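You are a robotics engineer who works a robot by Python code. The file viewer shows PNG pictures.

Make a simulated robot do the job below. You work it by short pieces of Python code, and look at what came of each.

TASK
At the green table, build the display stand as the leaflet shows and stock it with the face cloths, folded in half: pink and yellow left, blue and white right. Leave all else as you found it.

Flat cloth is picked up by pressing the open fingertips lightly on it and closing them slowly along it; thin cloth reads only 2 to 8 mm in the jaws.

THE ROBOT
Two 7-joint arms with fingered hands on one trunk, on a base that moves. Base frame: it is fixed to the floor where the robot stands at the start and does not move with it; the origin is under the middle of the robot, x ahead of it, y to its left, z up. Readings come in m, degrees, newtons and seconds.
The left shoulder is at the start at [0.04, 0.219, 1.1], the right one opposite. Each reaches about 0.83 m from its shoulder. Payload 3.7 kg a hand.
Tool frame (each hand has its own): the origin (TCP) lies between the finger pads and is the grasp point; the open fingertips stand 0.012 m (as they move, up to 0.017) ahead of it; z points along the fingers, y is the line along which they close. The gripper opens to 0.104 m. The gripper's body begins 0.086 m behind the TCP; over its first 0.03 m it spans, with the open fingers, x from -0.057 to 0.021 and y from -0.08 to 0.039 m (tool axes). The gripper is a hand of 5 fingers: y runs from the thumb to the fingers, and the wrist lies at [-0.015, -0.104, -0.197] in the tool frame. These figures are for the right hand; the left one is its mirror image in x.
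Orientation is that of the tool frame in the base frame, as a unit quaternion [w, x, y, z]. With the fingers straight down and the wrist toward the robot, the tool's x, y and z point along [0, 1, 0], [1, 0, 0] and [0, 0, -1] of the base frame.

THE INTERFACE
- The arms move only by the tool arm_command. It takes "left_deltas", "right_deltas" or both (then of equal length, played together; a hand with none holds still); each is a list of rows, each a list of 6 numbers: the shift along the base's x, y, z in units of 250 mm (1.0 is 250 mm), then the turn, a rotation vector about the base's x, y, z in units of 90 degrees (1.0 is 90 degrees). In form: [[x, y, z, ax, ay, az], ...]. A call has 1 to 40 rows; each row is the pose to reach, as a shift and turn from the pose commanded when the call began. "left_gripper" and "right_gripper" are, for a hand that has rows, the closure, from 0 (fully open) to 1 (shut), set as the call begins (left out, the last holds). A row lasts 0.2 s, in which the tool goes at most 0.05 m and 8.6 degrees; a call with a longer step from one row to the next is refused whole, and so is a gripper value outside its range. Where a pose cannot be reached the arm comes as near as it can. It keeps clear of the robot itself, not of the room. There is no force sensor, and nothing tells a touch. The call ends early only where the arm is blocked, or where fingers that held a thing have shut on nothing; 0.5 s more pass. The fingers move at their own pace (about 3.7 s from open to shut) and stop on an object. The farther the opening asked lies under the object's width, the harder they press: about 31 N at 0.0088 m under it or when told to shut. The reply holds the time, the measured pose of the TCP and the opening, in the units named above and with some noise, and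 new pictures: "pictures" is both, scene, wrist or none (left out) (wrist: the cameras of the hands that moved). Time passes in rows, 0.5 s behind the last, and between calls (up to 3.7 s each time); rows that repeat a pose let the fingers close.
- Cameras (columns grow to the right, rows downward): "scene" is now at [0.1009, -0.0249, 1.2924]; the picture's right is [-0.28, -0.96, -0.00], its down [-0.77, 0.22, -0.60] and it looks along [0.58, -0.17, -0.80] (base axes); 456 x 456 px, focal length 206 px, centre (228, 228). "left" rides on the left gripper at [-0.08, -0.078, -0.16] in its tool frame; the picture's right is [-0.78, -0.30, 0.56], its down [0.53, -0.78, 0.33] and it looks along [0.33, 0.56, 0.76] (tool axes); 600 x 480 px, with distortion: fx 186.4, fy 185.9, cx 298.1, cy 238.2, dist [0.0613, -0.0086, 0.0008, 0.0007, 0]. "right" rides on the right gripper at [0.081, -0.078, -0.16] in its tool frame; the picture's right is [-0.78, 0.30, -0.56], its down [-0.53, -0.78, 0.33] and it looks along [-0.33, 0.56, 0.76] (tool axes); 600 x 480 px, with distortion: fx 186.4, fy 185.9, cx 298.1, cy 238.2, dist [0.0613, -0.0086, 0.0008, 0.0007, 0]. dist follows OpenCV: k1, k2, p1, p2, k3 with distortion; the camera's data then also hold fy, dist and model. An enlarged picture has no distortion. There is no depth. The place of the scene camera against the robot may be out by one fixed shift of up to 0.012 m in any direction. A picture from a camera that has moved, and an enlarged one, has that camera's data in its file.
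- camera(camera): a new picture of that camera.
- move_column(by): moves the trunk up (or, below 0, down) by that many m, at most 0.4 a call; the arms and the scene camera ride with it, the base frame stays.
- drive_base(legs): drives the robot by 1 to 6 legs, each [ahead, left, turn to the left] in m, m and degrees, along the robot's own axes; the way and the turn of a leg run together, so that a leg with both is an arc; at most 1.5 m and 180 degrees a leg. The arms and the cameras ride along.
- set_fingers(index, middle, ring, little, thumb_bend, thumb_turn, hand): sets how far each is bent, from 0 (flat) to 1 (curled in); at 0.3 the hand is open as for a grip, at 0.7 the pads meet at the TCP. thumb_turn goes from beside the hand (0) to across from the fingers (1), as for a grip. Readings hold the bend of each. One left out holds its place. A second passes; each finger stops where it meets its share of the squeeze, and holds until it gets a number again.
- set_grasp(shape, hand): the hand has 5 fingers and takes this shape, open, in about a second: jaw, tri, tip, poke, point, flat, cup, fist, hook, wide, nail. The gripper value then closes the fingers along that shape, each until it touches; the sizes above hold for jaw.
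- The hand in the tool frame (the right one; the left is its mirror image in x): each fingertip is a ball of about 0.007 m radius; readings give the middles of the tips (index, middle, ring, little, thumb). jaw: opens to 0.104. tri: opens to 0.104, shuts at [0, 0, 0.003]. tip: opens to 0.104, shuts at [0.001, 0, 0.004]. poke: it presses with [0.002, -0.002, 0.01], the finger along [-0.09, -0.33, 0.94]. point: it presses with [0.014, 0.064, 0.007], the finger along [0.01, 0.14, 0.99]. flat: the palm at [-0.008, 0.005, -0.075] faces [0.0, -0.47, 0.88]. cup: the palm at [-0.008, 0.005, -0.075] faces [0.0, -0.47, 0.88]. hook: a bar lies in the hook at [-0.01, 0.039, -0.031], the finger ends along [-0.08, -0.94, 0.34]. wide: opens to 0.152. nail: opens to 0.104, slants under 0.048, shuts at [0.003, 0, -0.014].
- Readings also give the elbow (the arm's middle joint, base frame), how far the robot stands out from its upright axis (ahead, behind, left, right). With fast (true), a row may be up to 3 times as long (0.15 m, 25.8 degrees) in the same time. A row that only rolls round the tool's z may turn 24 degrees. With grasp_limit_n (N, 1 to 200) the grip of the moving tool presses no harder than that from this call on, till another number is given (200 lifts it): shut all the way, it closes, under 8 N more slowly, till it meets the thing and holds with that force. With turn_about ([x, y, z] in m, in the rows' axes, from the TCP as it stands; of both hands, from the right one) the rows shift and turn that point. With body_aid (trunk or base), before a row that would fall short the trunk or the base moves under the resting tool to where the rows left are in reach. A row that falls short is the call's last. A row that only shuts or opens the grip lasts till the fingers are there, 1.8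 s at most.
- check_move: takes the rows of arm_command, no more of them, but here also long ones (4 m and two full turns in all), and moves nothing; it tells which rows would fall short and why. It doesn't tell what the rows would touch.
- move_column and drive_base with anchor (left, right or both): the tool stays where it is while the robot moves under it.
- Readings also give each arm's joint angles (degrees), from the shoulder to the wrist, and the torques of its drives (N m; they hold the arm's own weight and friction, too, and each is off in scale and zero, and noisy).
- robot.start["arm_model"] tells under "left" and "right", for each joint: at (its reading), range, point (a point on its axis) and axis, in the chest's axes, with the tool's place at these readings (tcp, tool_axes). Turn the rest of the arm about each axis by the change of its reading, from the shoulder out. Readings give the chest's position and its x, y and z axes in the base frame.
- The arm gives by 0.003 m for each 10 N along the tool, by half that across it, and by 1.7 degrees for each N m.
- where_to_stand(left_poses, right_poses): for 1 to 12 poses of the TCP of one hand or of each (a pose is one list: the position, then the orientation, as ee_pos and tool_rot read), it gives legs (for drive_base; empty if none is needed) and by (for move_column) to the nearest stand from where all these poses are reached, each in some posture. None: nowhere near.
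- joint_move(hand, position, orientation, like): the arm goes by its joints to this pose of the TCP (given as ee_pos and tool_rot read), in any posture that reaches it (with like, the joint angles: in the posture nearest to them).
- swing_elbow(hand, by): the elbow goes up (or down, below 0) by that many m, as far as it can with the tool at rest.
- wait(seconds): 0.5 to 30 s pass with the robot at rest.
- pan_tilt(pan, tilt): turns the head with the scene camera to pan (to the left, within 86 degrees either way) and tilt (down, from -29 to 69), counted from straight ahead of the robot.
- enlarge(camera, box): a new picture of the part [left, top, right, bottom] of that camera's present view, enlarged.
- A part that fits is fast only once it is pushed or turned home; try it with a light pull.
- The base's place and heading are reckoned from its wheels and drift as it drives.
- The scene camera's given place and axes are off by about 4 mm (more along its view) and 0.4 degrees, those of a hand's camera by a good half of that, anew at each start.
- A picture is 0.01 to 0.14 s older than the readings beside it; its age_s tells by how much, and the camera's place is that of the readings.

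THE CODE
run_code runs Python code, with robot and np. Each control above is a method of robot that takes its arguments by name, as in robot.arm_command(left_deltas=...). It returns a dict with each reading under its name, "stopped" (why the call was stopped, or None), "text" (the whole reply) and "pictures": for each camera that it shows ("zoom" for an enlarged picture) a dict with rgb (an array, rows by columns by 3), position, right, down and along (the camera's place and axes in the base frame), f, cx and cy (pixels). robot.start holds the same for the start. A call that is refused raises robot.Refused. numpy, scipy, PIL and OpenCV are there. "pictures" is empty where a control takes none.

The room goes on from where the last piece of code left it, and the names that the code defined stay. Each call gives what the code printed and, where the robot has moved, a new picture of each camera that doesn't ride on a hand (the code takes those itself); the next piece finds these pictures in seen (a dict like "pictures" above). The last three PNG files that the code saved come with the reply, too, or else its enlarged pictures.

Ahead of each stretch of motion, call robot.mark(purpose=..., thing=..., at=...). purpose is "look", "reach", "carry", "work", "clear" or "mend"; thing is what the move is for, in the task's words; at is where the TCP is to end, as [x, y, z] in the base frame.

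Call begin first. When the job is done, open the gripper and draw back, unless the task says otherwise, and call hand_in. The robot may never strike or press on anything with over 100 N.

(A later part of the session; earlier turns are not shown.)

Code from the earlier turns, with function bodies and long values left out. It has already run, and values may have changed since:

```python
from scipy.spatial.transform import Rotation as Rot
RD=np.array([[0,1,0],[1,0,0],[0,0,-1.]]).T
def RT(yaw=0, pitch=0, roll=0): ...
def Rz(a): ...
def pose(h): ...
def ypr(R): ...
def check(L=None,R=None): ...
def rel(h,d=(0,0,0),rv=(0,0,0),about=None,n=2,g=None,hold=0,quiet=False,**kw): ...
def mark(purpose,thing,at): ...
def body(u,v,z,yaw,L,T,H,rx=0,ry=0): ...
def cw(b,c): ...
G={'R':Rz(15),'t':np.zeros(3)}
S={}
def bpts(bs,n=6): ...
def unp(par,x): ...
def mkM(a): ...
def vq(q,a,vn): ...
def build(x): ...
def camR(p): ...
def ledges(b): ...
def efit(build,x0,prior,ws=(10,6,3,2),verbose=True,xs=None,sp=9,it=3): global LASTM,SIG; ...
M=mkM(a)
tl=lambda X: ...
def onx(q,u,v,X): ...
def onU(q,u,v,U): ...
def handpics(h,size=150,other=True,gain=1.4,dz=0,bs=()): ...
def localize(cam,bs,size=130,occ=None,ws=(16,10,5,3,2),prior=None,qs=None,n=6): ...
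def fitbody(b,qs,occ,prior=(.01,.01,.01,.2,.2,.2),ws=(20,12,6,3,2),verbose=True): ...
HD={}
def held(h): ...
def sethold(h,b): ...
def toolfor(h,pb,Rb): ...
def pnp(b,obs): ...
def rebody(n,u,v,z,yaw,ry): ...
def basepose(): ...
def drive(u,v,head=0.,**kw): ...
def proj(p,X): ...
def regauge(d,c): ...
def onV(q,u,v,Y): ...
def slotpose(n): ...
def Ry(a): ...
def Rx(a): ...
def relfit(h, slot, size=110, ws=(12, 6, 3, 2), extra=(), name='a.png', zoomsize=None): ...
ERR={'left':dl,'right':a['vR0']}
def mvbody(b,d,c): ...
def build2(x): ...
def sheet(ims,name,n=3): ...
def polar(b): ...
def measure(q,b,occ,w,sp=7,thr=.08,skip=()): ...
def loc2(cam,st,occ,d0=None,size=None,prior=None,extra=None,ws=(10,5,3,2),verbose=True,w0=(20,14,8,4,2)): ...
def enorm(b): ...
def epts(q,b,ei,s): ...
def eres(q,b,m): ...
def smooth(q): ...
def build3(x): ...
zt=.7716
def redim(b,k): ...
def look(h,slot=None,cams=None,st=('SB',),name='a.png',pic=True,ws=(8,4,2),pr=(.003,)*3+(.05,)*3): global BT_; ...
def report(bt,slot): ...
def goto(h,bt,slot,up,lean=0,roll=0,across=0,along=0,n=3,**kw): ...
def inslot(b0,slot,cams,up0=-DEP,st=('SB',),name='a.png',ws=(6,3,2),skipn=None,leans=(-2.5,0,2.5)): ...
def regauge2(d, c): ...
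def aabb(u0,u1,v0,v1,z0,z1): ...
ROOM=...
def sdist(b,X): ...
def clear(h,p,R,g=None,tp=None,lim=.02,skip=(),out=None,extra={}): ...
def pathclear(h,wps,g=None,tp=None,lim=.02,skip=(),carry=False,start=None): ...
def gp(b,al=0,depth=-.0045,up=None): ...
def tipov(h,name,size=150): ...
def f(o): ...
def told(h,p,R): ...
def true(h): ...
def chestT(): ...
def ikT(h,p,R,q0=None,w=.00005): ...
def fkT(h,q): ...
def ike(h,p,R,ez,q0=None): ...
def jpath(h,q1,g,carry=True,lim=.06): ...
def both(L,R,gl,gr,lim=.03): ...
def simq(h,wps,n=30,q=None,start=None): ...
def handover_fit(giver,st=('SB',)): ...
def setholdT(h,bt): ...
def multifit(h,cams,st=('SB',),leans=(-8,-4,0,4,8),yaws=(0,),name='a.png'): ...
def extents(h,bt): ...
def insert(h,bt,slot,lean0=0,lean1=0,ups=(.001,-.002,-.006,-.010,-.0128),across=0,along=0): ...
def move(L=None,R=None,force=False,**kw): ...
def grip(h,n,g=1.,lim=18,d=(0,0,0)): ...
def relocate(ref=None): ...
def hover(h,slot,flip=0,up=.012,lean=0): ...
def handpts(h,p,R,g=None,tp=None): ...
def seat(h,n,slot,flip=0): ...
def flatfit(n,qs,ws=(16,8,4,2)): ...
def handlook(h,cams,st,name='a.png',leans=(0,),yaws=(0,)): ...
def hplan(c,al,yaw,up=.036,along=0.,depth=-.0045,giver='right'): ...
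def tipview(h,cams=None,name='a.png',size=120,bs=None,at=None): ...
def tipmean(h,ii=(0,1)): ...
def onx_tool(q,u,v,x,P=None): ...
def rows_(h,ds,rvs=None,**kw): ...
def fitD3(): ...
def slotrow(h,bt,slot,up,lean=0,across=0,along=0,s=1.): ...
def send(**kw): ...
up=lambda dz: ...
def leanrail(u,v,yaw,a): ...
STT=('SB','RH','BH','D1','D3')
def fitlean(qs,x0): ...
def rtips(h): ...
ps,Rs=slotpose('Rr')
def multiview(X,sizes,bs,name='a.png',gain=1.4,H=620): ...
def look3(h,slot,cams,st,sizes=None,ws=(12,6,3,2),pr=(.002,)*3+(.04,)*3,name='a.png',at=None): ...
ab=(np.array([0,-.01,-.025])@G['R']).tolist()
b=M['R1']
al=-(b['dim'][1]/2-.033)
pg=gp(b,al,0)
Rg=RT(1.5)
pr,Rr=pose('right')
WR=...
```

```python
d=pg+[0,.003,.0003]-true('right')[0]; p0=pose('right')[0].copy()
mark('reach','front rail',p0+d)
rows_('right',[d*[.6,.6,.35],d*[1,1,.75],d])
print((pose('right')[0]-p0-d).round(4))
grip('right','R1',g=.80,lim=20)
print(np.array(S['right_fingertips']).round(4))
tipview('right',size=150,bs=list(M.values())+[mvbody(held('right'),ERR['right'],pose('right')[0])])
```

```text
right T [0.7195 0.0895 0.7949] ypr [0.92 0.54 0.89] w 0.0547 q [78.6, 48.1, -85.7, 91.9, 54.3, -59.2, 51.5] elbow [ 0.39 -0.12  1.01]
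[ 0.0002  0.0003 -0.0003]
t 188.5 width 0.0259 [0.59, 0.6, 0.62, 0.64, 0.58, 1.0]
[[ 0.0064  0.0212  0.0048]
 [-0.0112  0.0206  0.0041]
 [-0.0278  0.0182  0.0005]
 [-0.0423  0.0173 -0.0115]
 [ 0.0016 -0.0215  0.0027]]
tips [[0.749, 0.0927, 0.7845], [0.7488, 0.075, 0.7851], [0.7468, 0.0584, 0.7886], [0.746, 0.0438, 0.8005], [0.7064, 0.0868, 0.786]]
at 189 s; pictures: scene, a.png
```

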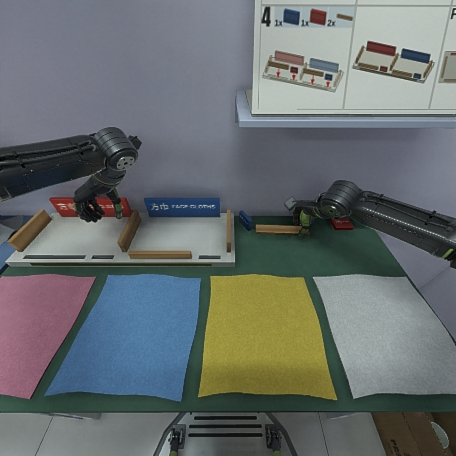

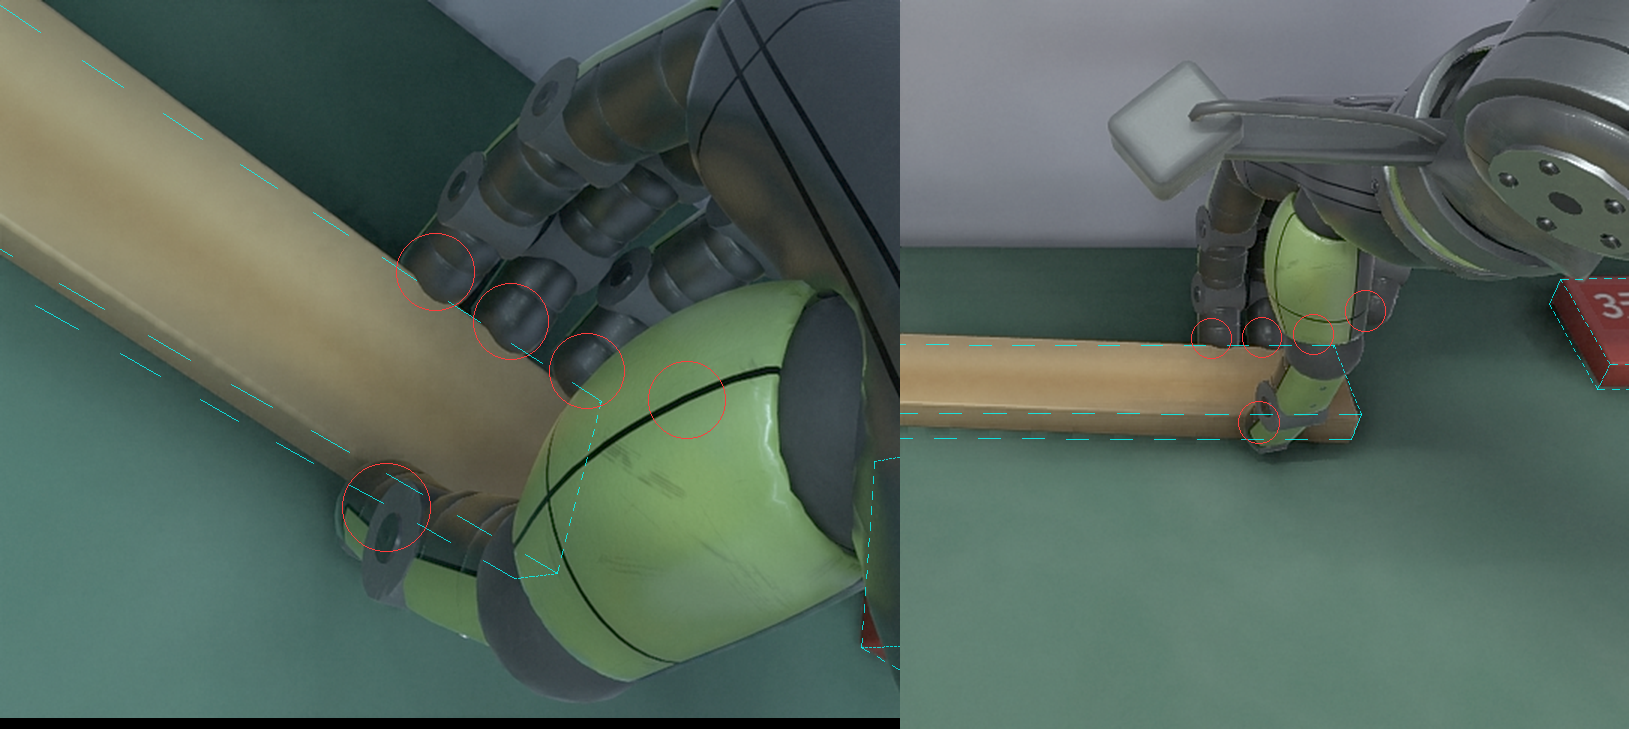

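```python
p0=pose('right')[0].copy()
mark('mend','front rail',p0+[0,0,-.004])
rows_('right',[(0,0,0),(0,0,0),(0,0,-.002),(0,0,-.004)],right_gripper=.62)
print((pose('right')[0]-p0).round(4),np.array(S['right_fingertips']).round(4)[:,2])
rel('right',(0,0,0),n=1,g=.80,quiet=True); print(S['right_width'],(pose('right')[0]-p0).round(4)); print(np.array(S['right_fingertips']).round(4))
HD['right']['p']=HD['right']['p']-[0,0,.003]
tipview('right',size=150,bs=list(M.values())+[mvbody(held('right'),ERR['right'],pose('right')[0])])
```

```text
right T [0.7192 0.0893 0.7929] ypr [0.92 0.61 0.98] w 0.0387 q [78.3, 48.1, -85.7, 91.8, 54.1, -58.9, 51.6] elbow [ 0.39 -0.12  1.01]
[-0.0001  0.0002 -0.0029] [ 0.0039  0.004   0.0003 -0.0121  0.0034]
0.0246 [-0.0002  0.0001 -0.003 ]
[[ 0.0056  0.019   0.0039]
 [-0.0113  0.0183  0.0037]
 [-0.0276  0.0161 -0.0004]
 [-0.0433  0.0153 -0.0115]
 [ 0.0013 -0.0238  0.003 ]]
tips [[0.7466, 0.0919, 0.7824], [0.7463, 0.075, 0.7824], [0.7444, 0.0587, 0.7864], [0.7438, 0.0429, 0.7974], [0.7039, 0.0866, 0.7827]]
at 192 s; pictures: scene, a.png
```

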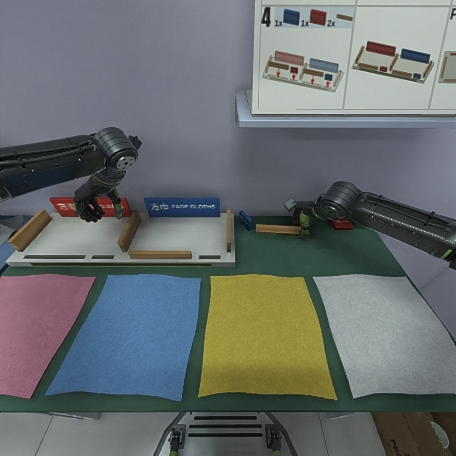

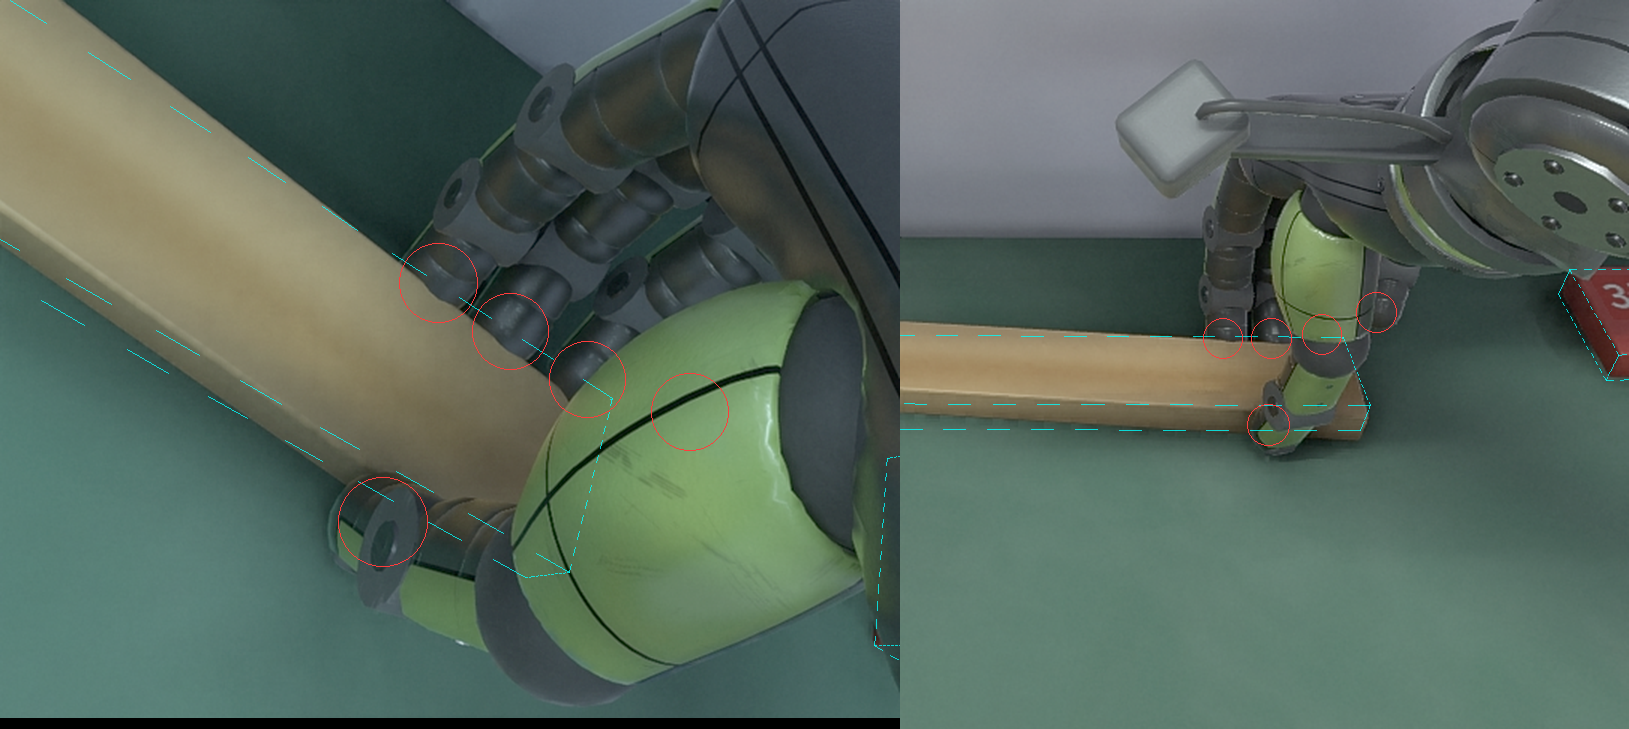

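```python
pr,Rr=pose('right')
mark('carry','front rail',pr+[-.035,0,.055])
move(R=[(pr+[-.003,0,.018],Rr),(pr+[-.035,0,.055],Rr)],step=.02,nmin=4)
print(S['right_width'])
def multifit2(h,cams,st,rvs,name='a.png',sizes=None):
    c=pose(h)[0]; occ=list(M.values()); bt=mvbody(held(h),ERR[h],c); allq=[]
    for cam in cams: allq+=loc2(cam,[M[n] for n in st],occ+[bt],extra=bpts([bt],8),verbose=False)[1]
    bt=mvbody(held(h),ERR[h],c); best=None
    for rv in rvs:
        b0=mvbody(bt,np.r_[0,0,0,true(h)[1]@np.radians(rv)],c); b=fitbody(b0,allq,occ,prior=(.003,)*3+(.08,)*3,ws=(24,12,6,3,2),verbose=False)
        rs=np.concatenate([eres(q,b,m[0]) for q,m in zip(allq,LASTM)]); sc=np.exp(-(rs/.7)**2).sum()
        if best is None or sc>best[0]: best=(sc,b,len(rs))
    b=best[1]; setholdT(h,b); print('score',round(best[0]),best[2],'in hand',(HD[h]['p']*1e3).round(1),HD[h]['R'].round(2).tolist())
    multiview(bpts([b]),sizes or {c_:(260 if c_!='scene' else 100) for c_ in cams},occ+[b],name); return b
bt=multifit2('right',['right','scene'],('SB','BT','D1','RT'),[(0,0,5),(0,-4,5),(0,-8,5)])
```

```text
right T [0.6848 0.0898 0.8466] ypr [0.92 0.63 0.82] w 0.0245 q [82.5, 53.2, -82.7, 102.4, 57.1, -67.1, 53.2] elbow [ 0.37 -0.14  1.03]
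0.0245
score 398 504 in hand [ 52.1 -13.3   9. ] [[-0.02, 0.99, -0.1], [-0.06, 0.1, 0.99], [1.0, 0.03, 0.06]]
at 193 s; pictures: scene, a.png
```

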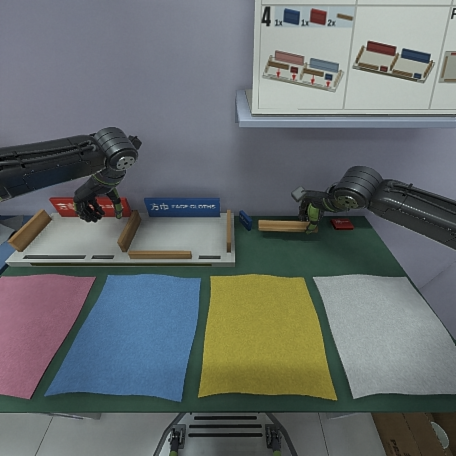

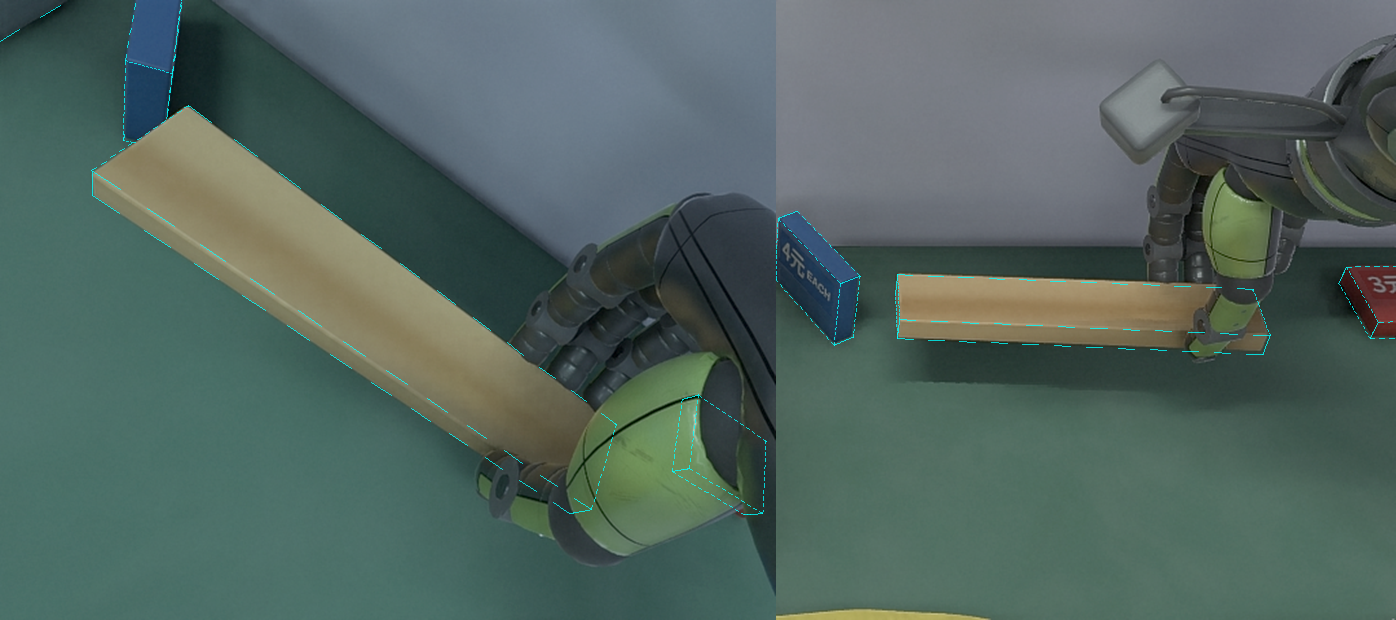

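```python
ERR['right']=np.array([-.003,.007,-.005,-.018,-.005,.004]); ERR['left']=np.array([.0013,.0048,-.0017,-.006,.002,-.002])
b,PR,PL=hplan((.60,.44,.945),50,8,up=.0275,along=.005,depth=.002)
pr,Rr=pose('right'); pl,Rl=pose('left')
WR=[(np.array([.645,.20,.895]),RT(6,17)),PR]; pre=(PL[0]-PL[1][:,2]*.04,PL[1]); WL=[(np.array([.665,.60,.965]),RT(50,-15)),pre]
simq('right',WR); simq('left',WL); pathclear('right',WR,tp=S['right_fingertips'],carry=True,lim=.03); pathclear('left',WL+[PL],g=.62,lim=.03); both(WL,WR,.62,None)
mark('carry','front rail',PR[0])
move(L=WL,R=WR,gl=.62)
b1,qg,qt=handover_fit('right',st=STT)
multiview(bpts([b1]),{'left':200,'right':240,'scene':110},list(M.values())+[b1],H=520)
```

```text
right end q [ 80.  16. -96. 125. -13. -97.  89.] elbow [0.47 0.04 1.  ] min elbow z 1.0
left end q [ 105.   23.  -88.   66.  102. -104.   53.] elbow [0.46 0.65 1.14] min elbow z 1.11
clearance mm {'part-BT': (28.2, '', 0.0), 'part-D1': (19.8, '', 0.22)}
clearance mm {}
{'hands': (33.7, 'th/f0', 1.0), 'left-part': (27.1, 'th', 1.0)}
left T [0.6316 0.4447 0.9842] ypr [  8.19 -39.77  -0.02] w 0.0384 q [104.7, 23.5, -87.6, 66.8, 101.4, -104.3, 53.6] elbow [0.46 0.65 1.14]
right T [0.6036 0.3823 0.9563] ypr [15.57 53.03 -4.28] w 0.0248 q [80.9, 15.5, -96.5, 125.1, -12.3, -97.9, 89.7] elbow [0.47 0.04 1.01]
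edge fit: n 2155 median px 0.3 inl 0.83
right true-told mm [-0.3  3.6 -5. ] deg [-0.9  -0.43  0.49] sig [0.05 0.08 0.05]
edge fit: n 1167 median px 0.3 inl 0.81
left true-told mm [ 2.3  1.1 -1.9] deg [0.23 0.08 0.26] sig [0.19 0.15 0.1 ]
edge fit: n 1843 median px 0.19 inl 0.91
scene true-told mm [  2.7 -10.   -2.6] deg [-0.   -0.08  0.48] sig [0.25 0.31 0.54]
edge fit: n 899 median px 0.28 inl 0.9
body p [0.5947 0.4365 0.9313] yaw,pitch(top to wall+),roll [ 8.74 36.64  0.12] sig mm [0.03 0.06 0.03] [0.04 0.1  0.06]
at 197 s; pictures: scene, a.png
```

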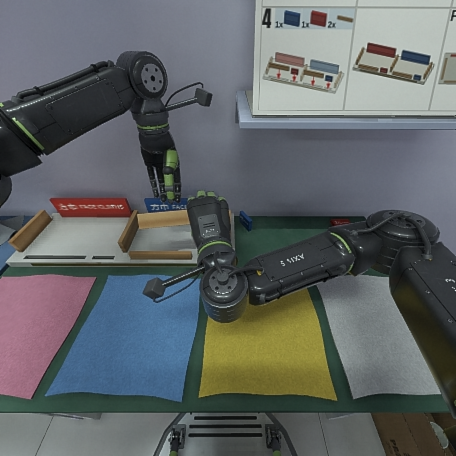

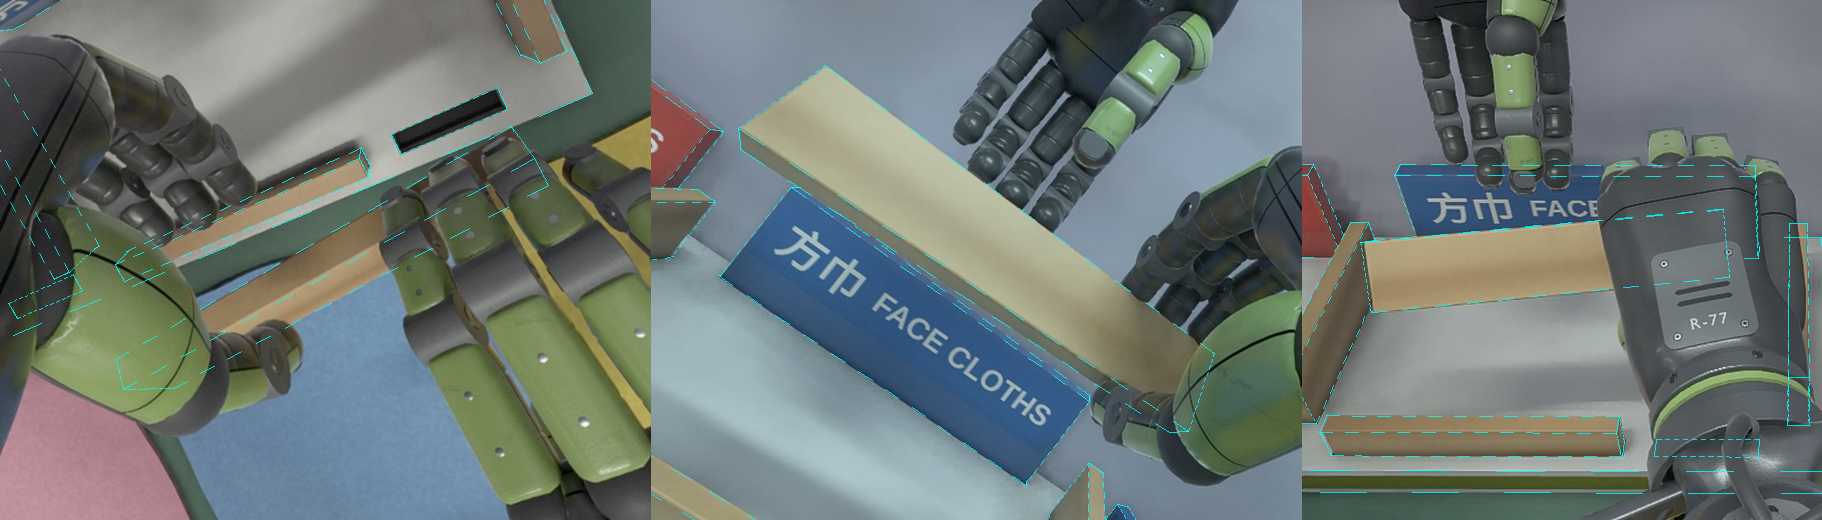

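```python
setholdT('right',b1)
PL=told('left',gp(b1,0.001,.002,.0275),b1['R']@Rz(-5)@RD)
both([PL],None,.62,None)
mark('reach','front rail',PL[0])
move(L=[PL],nmin=4)
multiview(bpts([b1]),{'left':200,'right':240,'scene':110},[b1],H=520)
d,_=loc2('left',[M[n] for n in STT],list(M.values())+[b1]); pt,Rt_=true('left'); print('part in left tool',(Rt_.T@(b1['p']-pt)*1e3).round(1))
```

```text
{'hands': (27.5, 'th/f0', 1.0), 'left-part': (10.8, 'th', 1.0)}
left T [0.6103 0.4398 0.9543] ypr [  2.29 -36.61  -3.83] w 0.0384 q [101.4, 29.4, -86.4, 80.2, 99.6, -97.9, 56.9] elbow [0.45 0.68 1.12]
edge fit: n 796 median px 0.35 inl 0.79
left true-told mm [ 1.9  0.7 -3. ] deg [0.23 0.02 0.25] sig [0.17 0.15 0.16]
part in left tool [-1.5 -2.2 26.6]
at 198 s; pictures: scene, a.png
```

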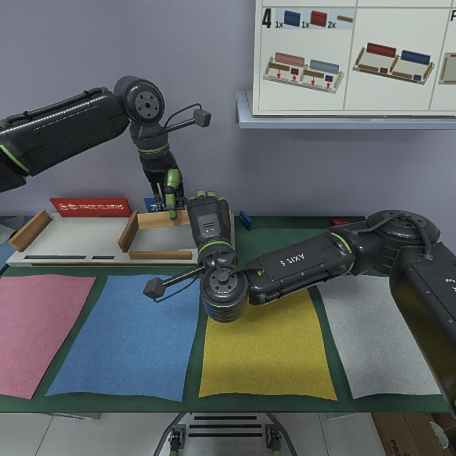

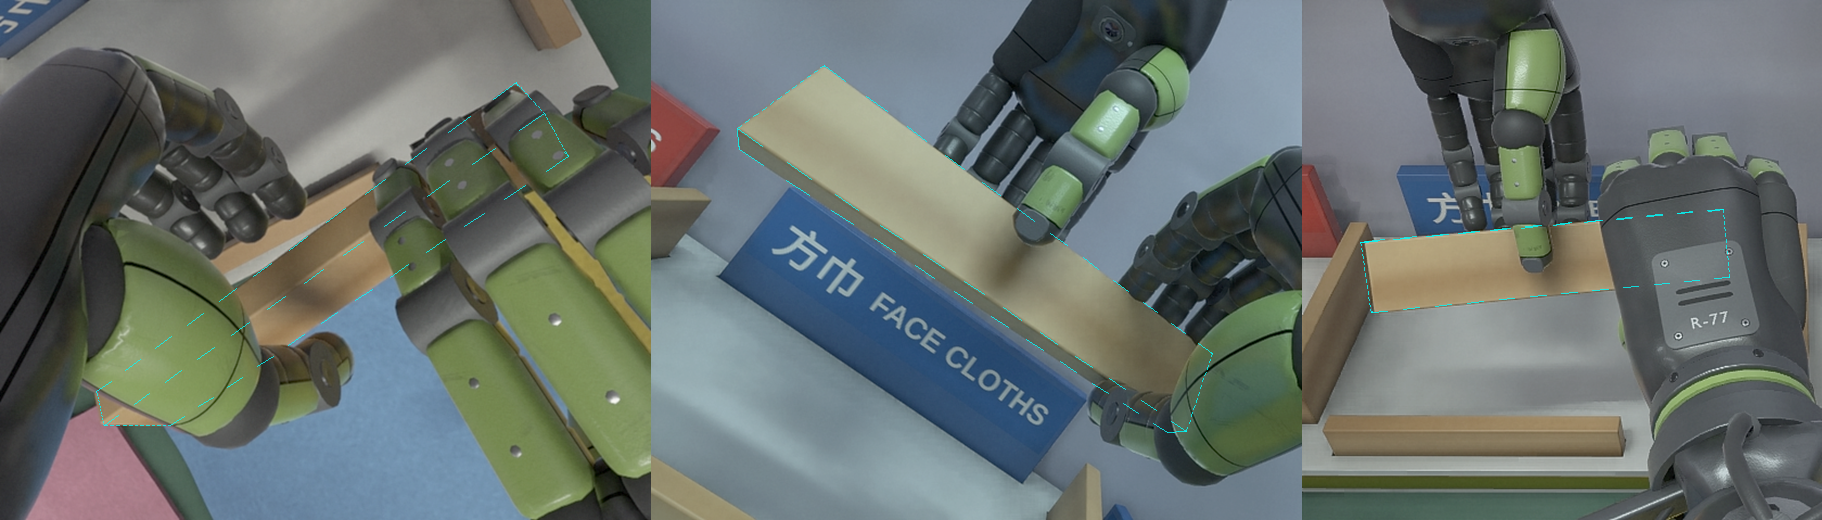

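```python
mark('reach','front rail',pose('left')[0])
rel('left',(0,0,0),n=1,g=1.,grasp_limit_n=18)
print(S['left_width'],S['left_bend'],np.array(S['left_fingertips']).round(4),S['right_width'])
multiview(bpts([b1]),{'left':200,'right':240,'scene':110},[b1],H=520)
```

```text
left T [0.61   0.4395 0.9545] ypr [  2.1  -36.6   -3.89] w 0.0048 q [101.5, 29.4, -86.4, 80.2, 99.7, -98.0, 56.8] elbow [0.45 0.68 1.12]
0.0048 [0.68, 0.69, 0.7, 0.71, 0.67, 1.0] [[-0.0064  0.0087  0.004 ]
 [ 0.0112  0.0098  0.0041]
 [ 0.0282  0.0066  0.0013]
 [ 0.0434  0.0057 -0.012 ]
 [-0.0015 -0.0124  0.002 ]] 0.0246
at 200 s; pictures: scene, a.png
```

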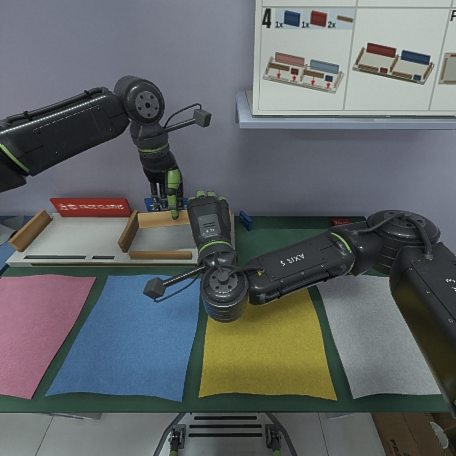

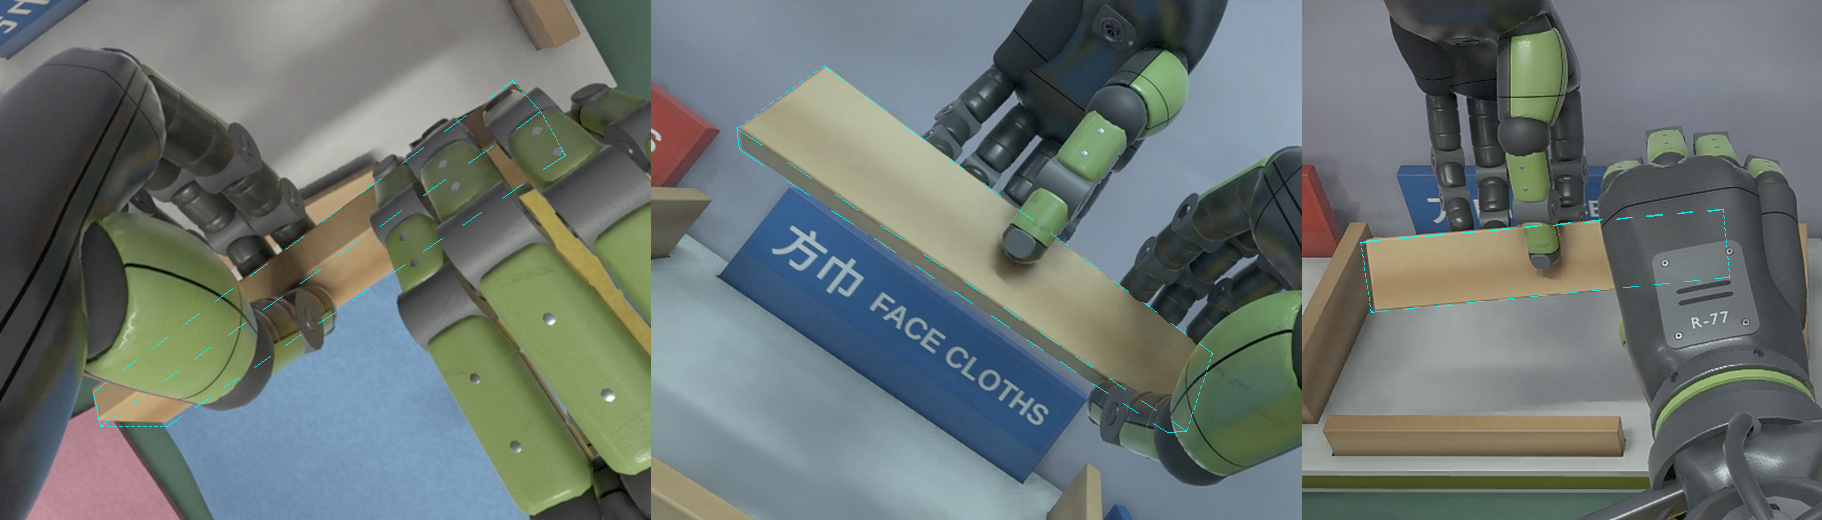

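```python
HD['left']=dict(HD['right']); setholdT('left',b1); HD.pop('right')
pr,Rr=pose('right')
mark('clear','front rail',pr-Rr[:,2]*.035)
rel('right',(0,0,0),n=1,g=.55,quiet=True)
rel('right',-Rr[:,2]*.032,n=2)
btL=multifit2('left',['left','right','scene'],STT,[(0,0,0),(0,0,-4),(4,0,-4)],sizes={'left':200,'right':240,'scene':110})
print(Rot.from_matrix(RD@HD['left']['R']).as_euler('ZYX',degrees=True).round(2))
# tag handover study in the part frame
tg=body(0,0,0,0,.0611,.0124,.0449)
for a_,b_ in((.014,.045),(.014,.041)):
  for ro in(0,10,20,30):
    for gl in(.72,.93):
        Rr_=np.array([[0,1,0],[0,0,1],[1,0,0.]]).T; pr_=np.array([-.009,-.0305+a_,.0225+.002])
        Rl_=Rx(-ro)@Rz(-3)@RD; pl_=np.array([.002,-.0305+b_,.0449-.008])
        A=handpts('right',pr_,Rr_,.735); res=[]
        for back in(0,.01,.02,.03):
            B=handpts('left',pl_-Rl_[:,2]*back,Rl_,gl); D_=np.linalg.norm(A[0][:,None]-B[0][None],axis=2)-A[1][:,None]-B[1][None]; i,j=np.unravel_index(D_.argmin(),D_.shape); res.append((round(D_[i,j]*1e3,1),A[2][i]+'/'+B[2][j]))
        print(a_,b_,ro,gl,min(res))
```

```text
right T [0.5791 0.3767 0.9751] ypr [15.5  52.96 -4.16] w 0.0466 q [81.6, 15.0, -94.2, 130.4, -10.6, -103.1, 87.0] elbow [0.47 0.04 1.01]
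score 487 732 in hand [-1.6 -0.5 27.4] [[0.2, 0.98, -0.03], [0.98, -0.19, 0.04], [0.03, -0.04, -1.0]]
[11.29  1.76  2.36]
0.014 0.045 0 0.72 (np.float64(6.9), 'f0/th')
0.014 0.045 0 0.93 (np.float64(7.2), 'f0/th')
0.014 0.045 10 0.72 (np.float64(10.6), 'f0/th')
0.014 0.045 10 0.93 (np.float64(10.2), 'f0/th')
0.014 0.045 20 0.72 (np.float64(13.1), 'f0/th')
0.014 0.045 20 0.93 (np.float64(11.4), 'f0/f0')
0.014 0.045 30 0.72 (np.float64(14.5), 'f0/th')
0.014 0.045 30 0.93 (np.float64(10.9), 'f0/f0')
0.014 0.041 0 0.72 (np.float64(2.9), 'f0/th')
0.014 0.041 0 0.93 (np.float64(3.3), 'f0/th')
0.014 0.041 10 0.72 (np.float64(6.6), 'f0/th')
0.014 0.041 10 0.93 (np.float64(6.3), 'f0/th')
0.014 0.041 20 0.72 (np.float64(9.3), 'f0/th')
0.014 0.041 20 0.93 (np.float64(8.1), 'f0/th')
0.014 0.041 30 0.72 (np.float64(11.3), 'f0/th')
0.014 0.041 30 0.93 (np.float64(7.6), 'f0/th')
at 202 s; pictures: scene, a.png
```

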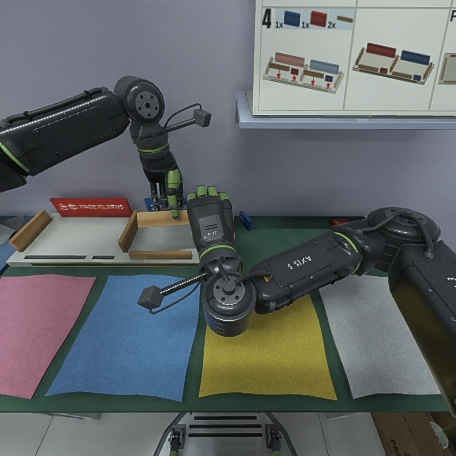

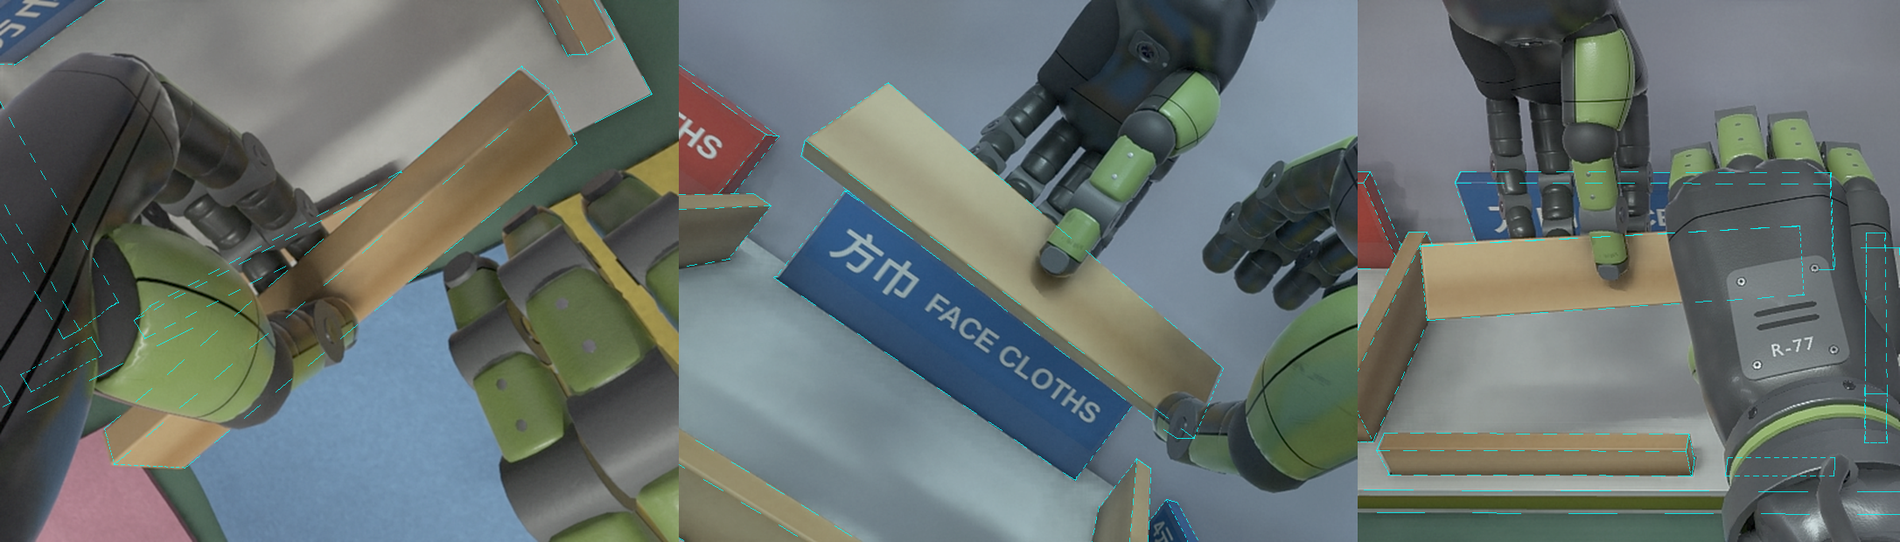

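```python
for k in('RT','BT'): M[k]=dict(M[k],p=M[k]['p']+[.0025,-.0033,0])
for k in ROOM: ROOM[k]=dict(ROOM[k],p=ROOM[k]['p']+([.0015,-.003,0] if k!='wall' else [-.001,0,0]))
ERR['left']=np.array([.002,.003,-.003,0,0,.004]); ERR['right']=np.array([.007,-.008,-.006,-.005,.005,.012])
HL=hover('left','Rl',0,.016); print(HL[0].round(3),ypr(HL[1]))
b=M['RT']; rb=(cw(b,'LFt')+cw(b,'RFt'))/2; vR=cw(b,'RFt')[1]; print(rb,vR)
Rg=RT(1.5,2); pg=np.array([rb[0]+.0095-.0585,vR+.036,zt+.0165])
pr,Rr=pose('right'); pl,Rl=pose('left')
WR=[(np.array([.585,.24,.935]),RT(10,34)),(np.array([.67,.02,.865]),RT(4,10)),told('right',pg+[-.012,0,.022],Rg)]
WL=[(pl+[.005,.08,-.005],RT(-2,-30)),(HL[0]+[0,-.05,.06],RT(-9,-5)),HL]
simq('right',WR); simq('left',WL); pathclear('right',WR,g=.05,lim=.025); pathclear('left',WL,tp=S['left_fingertips'],carry=True,lim=.03); both(WL,WR,None,.3)
check(WL,WR)
```

```text
[0.603 0.812 0.84 ] [-11.4684   2.1907  -1.9742]
[ 0.786  -0.0774  0.7825] -0.10793668787848512
right end q [ 83.  63. -89.  83.  71. -47.  27.] elbow [ 0.33 -0.16  1.04] min elbow z 1.01
left end q [ 86.  87. -91.  92.  97. -47.  -8.] elbow [0.21 0.86 1.06] min elbow z 1.06
clearance mm {'RT': (17.9, 'f1', 1.0), 'wall': (24.7, 'f1', 1.0)}
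clearance mm {'part-SB': (16.0, '', 1.0), 'part-D2': (21.9, '', 1.0)}
{'hands': (41.1, 'th/f0', 0.0), 'right-part': (35.4, 'th', 0.0)}
every row is in reach
left fingertips at the last pose, as now bent (base frame): [[0.804, 0.607, 0.836], [0.809, 0.624, 0.836], [0.813, 0.64, 0.84], [0.82, 0.654, 0.851], [0.786, 0.621, 0.837]]
right fingertips at the last pose, as now bent (base frame): [[0.698, -0.257, 0.813], [0.694, -0.274, 0.813], [0.69, -0.29, 0.817], [0.688, -0.304, 0.829], [0.636, -0.247, 0.812]]
at 202 s; pictures: scene
```

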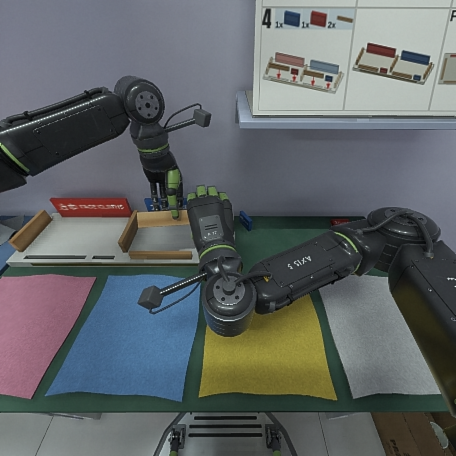

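```python
mark('carry','front rail',HL[0])
move(L=WL,R=WR,gr=.05)
STT=('SB','RH','BH','D1','D2','D3','R2')
btL=multifit('left',['left','scene'],st=STT,leans=(-4,0,4),yaws=(0,-4),name='a.png'); report(btL,'Rl'); print(ERR)
```

```text
left T [0.6029 0.8105 0.8401] ypr [-11.66   2.41  -2.  ] w 0.0038 q [84.5, 87.2, -88.5, 92.3, 97.2, -47.1, -8.9] elbow [0.2  0.86 1.05]
right T [ 0.7176 -0.0635  0.8161] ypr [0.76 2.5  0.25] w 0.0974 q [83.0, 62.8, -88.9, 83.8, 70.7, -47.9, 27.2] elbow [ 0.32 -0.17  1.04]
score 449 544 in hand [-0.4 -1.1 26.9] [8.82 1.38 1.85]
part vs slot mm (across,along,up) [-1.26  5.22 13.97] yaw,lean,roll [-2.53 -0.61 -0.64] | ends across [2.59, -5.1] up [13.0, 14.9]
{'left': array([ 0.0011,  0.0082, -0.0055, -0.0024,  0.0016,  0.0059]), 'right': array([ 0.007, -0.008, -0.006, -0.005,  0.005,  0.012]), 'scene': array([ 0.0015, -0.0085, -0.0028, -0.0017, -0.0029,  0.007 ])}
at 207 s; pictures: scene, a.png
```

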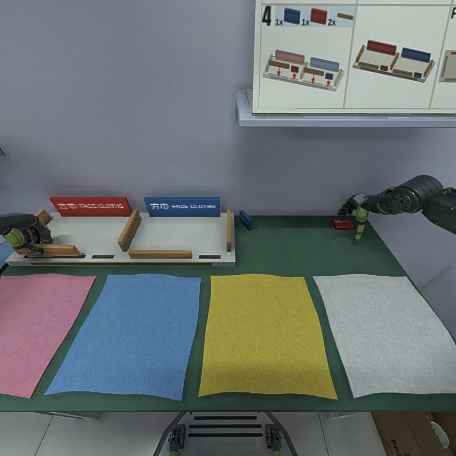

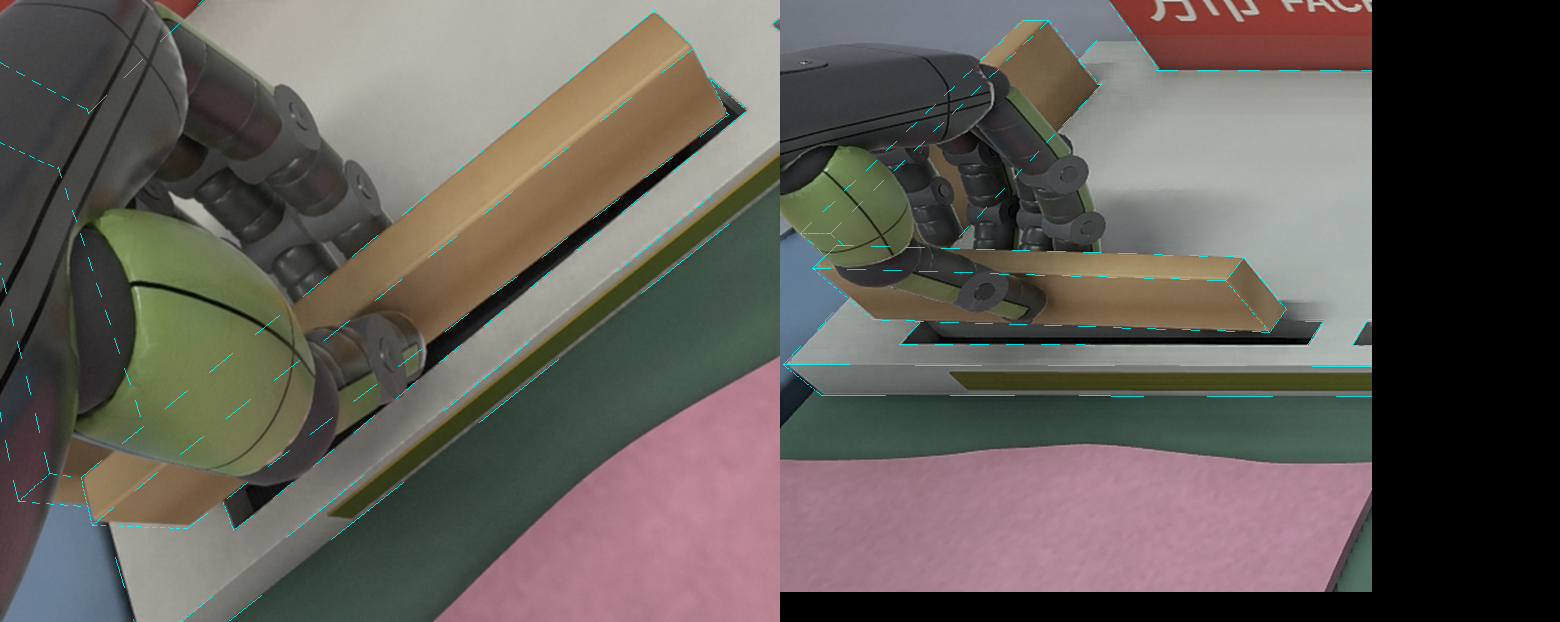

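```python
def slotrow(h,bt,slot,up,lean=0,across=0,along=0,s=1.,roll=0,yaw=0):
    ps,Rs=slotpose(slot)
    if (Rs.T@bt['R'])[0,0]<0: Rs=Rs@Rz(180)
    c=true(h)[0]; Rd=Rs@Rz(yaw)@Ry(lean)@Rx(roll)@bt['R'].T; pb=ps+Rs@np.array([across,along,up]); dp=pb+Rd@(c-bt['p'])-c
    return np.r_[s*dp@G['R']/.25,s*Rot.from_matrix(Rd).as_rotvec()@G['R']/(np.pi/2)].round(6).tolist()
mark('carry','front rail',slotpose('Rl')[0]+[0,0,.032])
send(left_deltas=[slotrow('left',btL,'Rl',.005,along=-.0018,roll=-1.5,s=s) for s in(.35,.75,1)])
btL=look('left','Rl',st=STT,name='a.png')
```

```text
left T [0.6041 0.8037 0.8315] ypr [-8.93  1.83 -2.67] w 0.0038 q [83.6, 86.8, -89.1, 93.7, 93.7, -45.9, -2.8] elbow [0.21 0.86 1.05]
hand err [ 1.5  7.9 -5.1] [-0.1   0.05  0.21]
part fit n 624 med 0.22 inl 0.96 sig [0.13 0.05 0.22]
in hand [-0.5 -0.8 27.5] [8.84 1.54 1.77]
part vs slot mm (across,along,up) [ 0.36 -2.28  5.22] yaw,lean,roll [ 0.06  0.19 -1.24] | ends across [0.26, 0.45] up [3.3, 7.1]
at 208 s; pictures: scene, a.png
```

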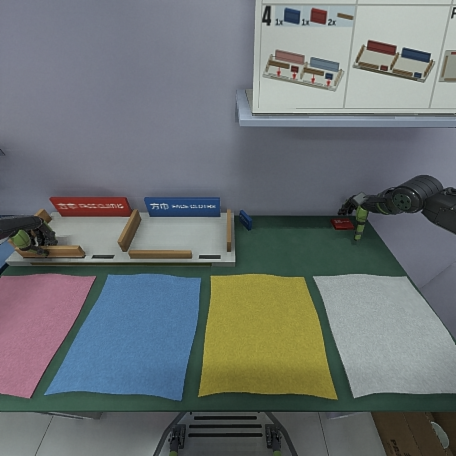

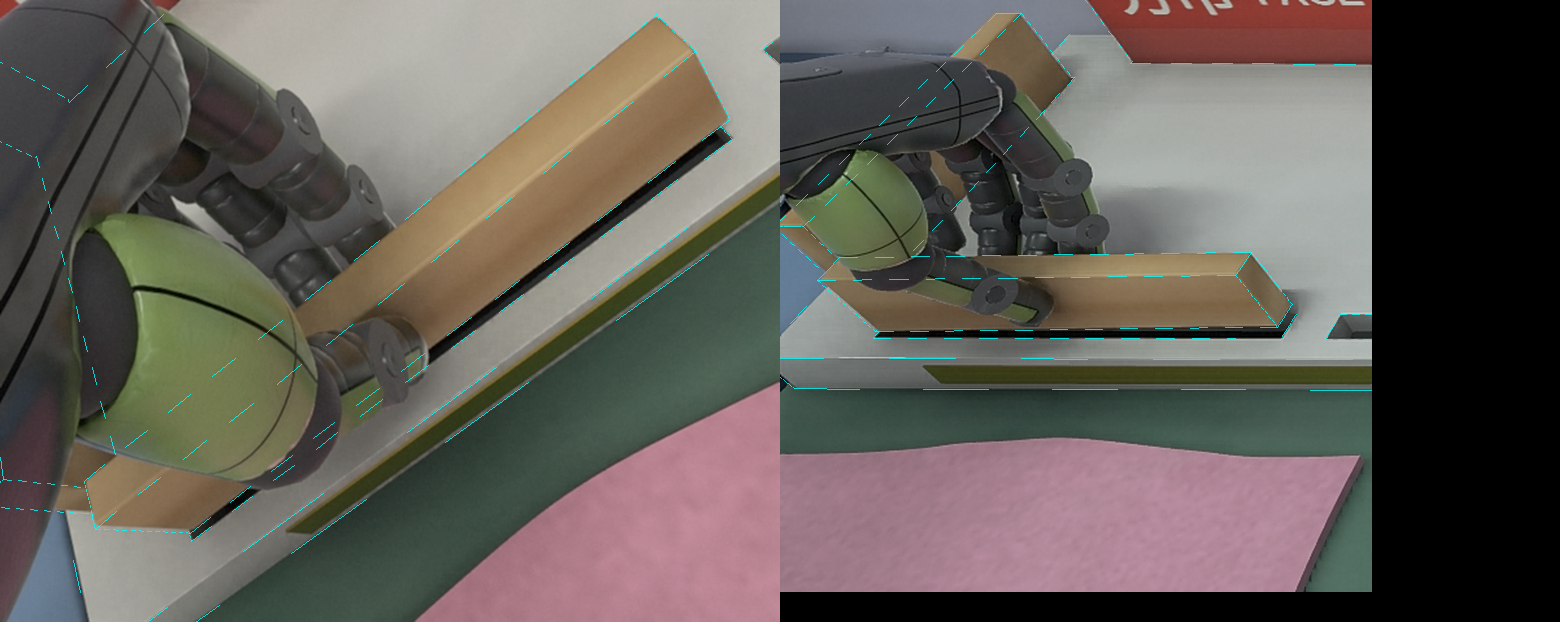

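```python
mark('work','front rail',slotpose('Rl')[0]+[0,0,.016])
p0=pose('left')[0].copy()
send(left_deltas=[slotrow('left',btL,'Rl',u_,along=a_,roll=r_) for u_,a_,r_ in((.002,-.002,-1.8),(0,-.0018,-2),(-.0003,0,-2),(-.0005,.0016,-2),(-.002,.0016,-1.5),(-.005,.0012,-.8),(-.008,.0005,-.2),(-.011,.0002,0))])
print((pose('left')[0]-p0).round(4))
bL=inslot(HD['left'],'Rl',['left','scene'],st=STT,name='a.png',up0=-.009)
```

```text
left T [0.6043 0.8058 0.8153] ypr [-8.94  1.94 -1.65] w 0.0038 q [81.8, 86.5, -90.0, 93.7, 92.2, -43.0, -2.5] elbow [0.21 0.86 1.05]
[ 0.0002  0.002  -0.0162]
part vs slot mm (across,along,up) [  0.12   0.65 -10.48] yaw,lean,roll [-0.   -0.77  0.04] | ends across [0.12, 0.12] up [-10.4, -10.5]
score 286 of 334 sig up mm 0.23
at 210 s; pictures: scene, a.png
```

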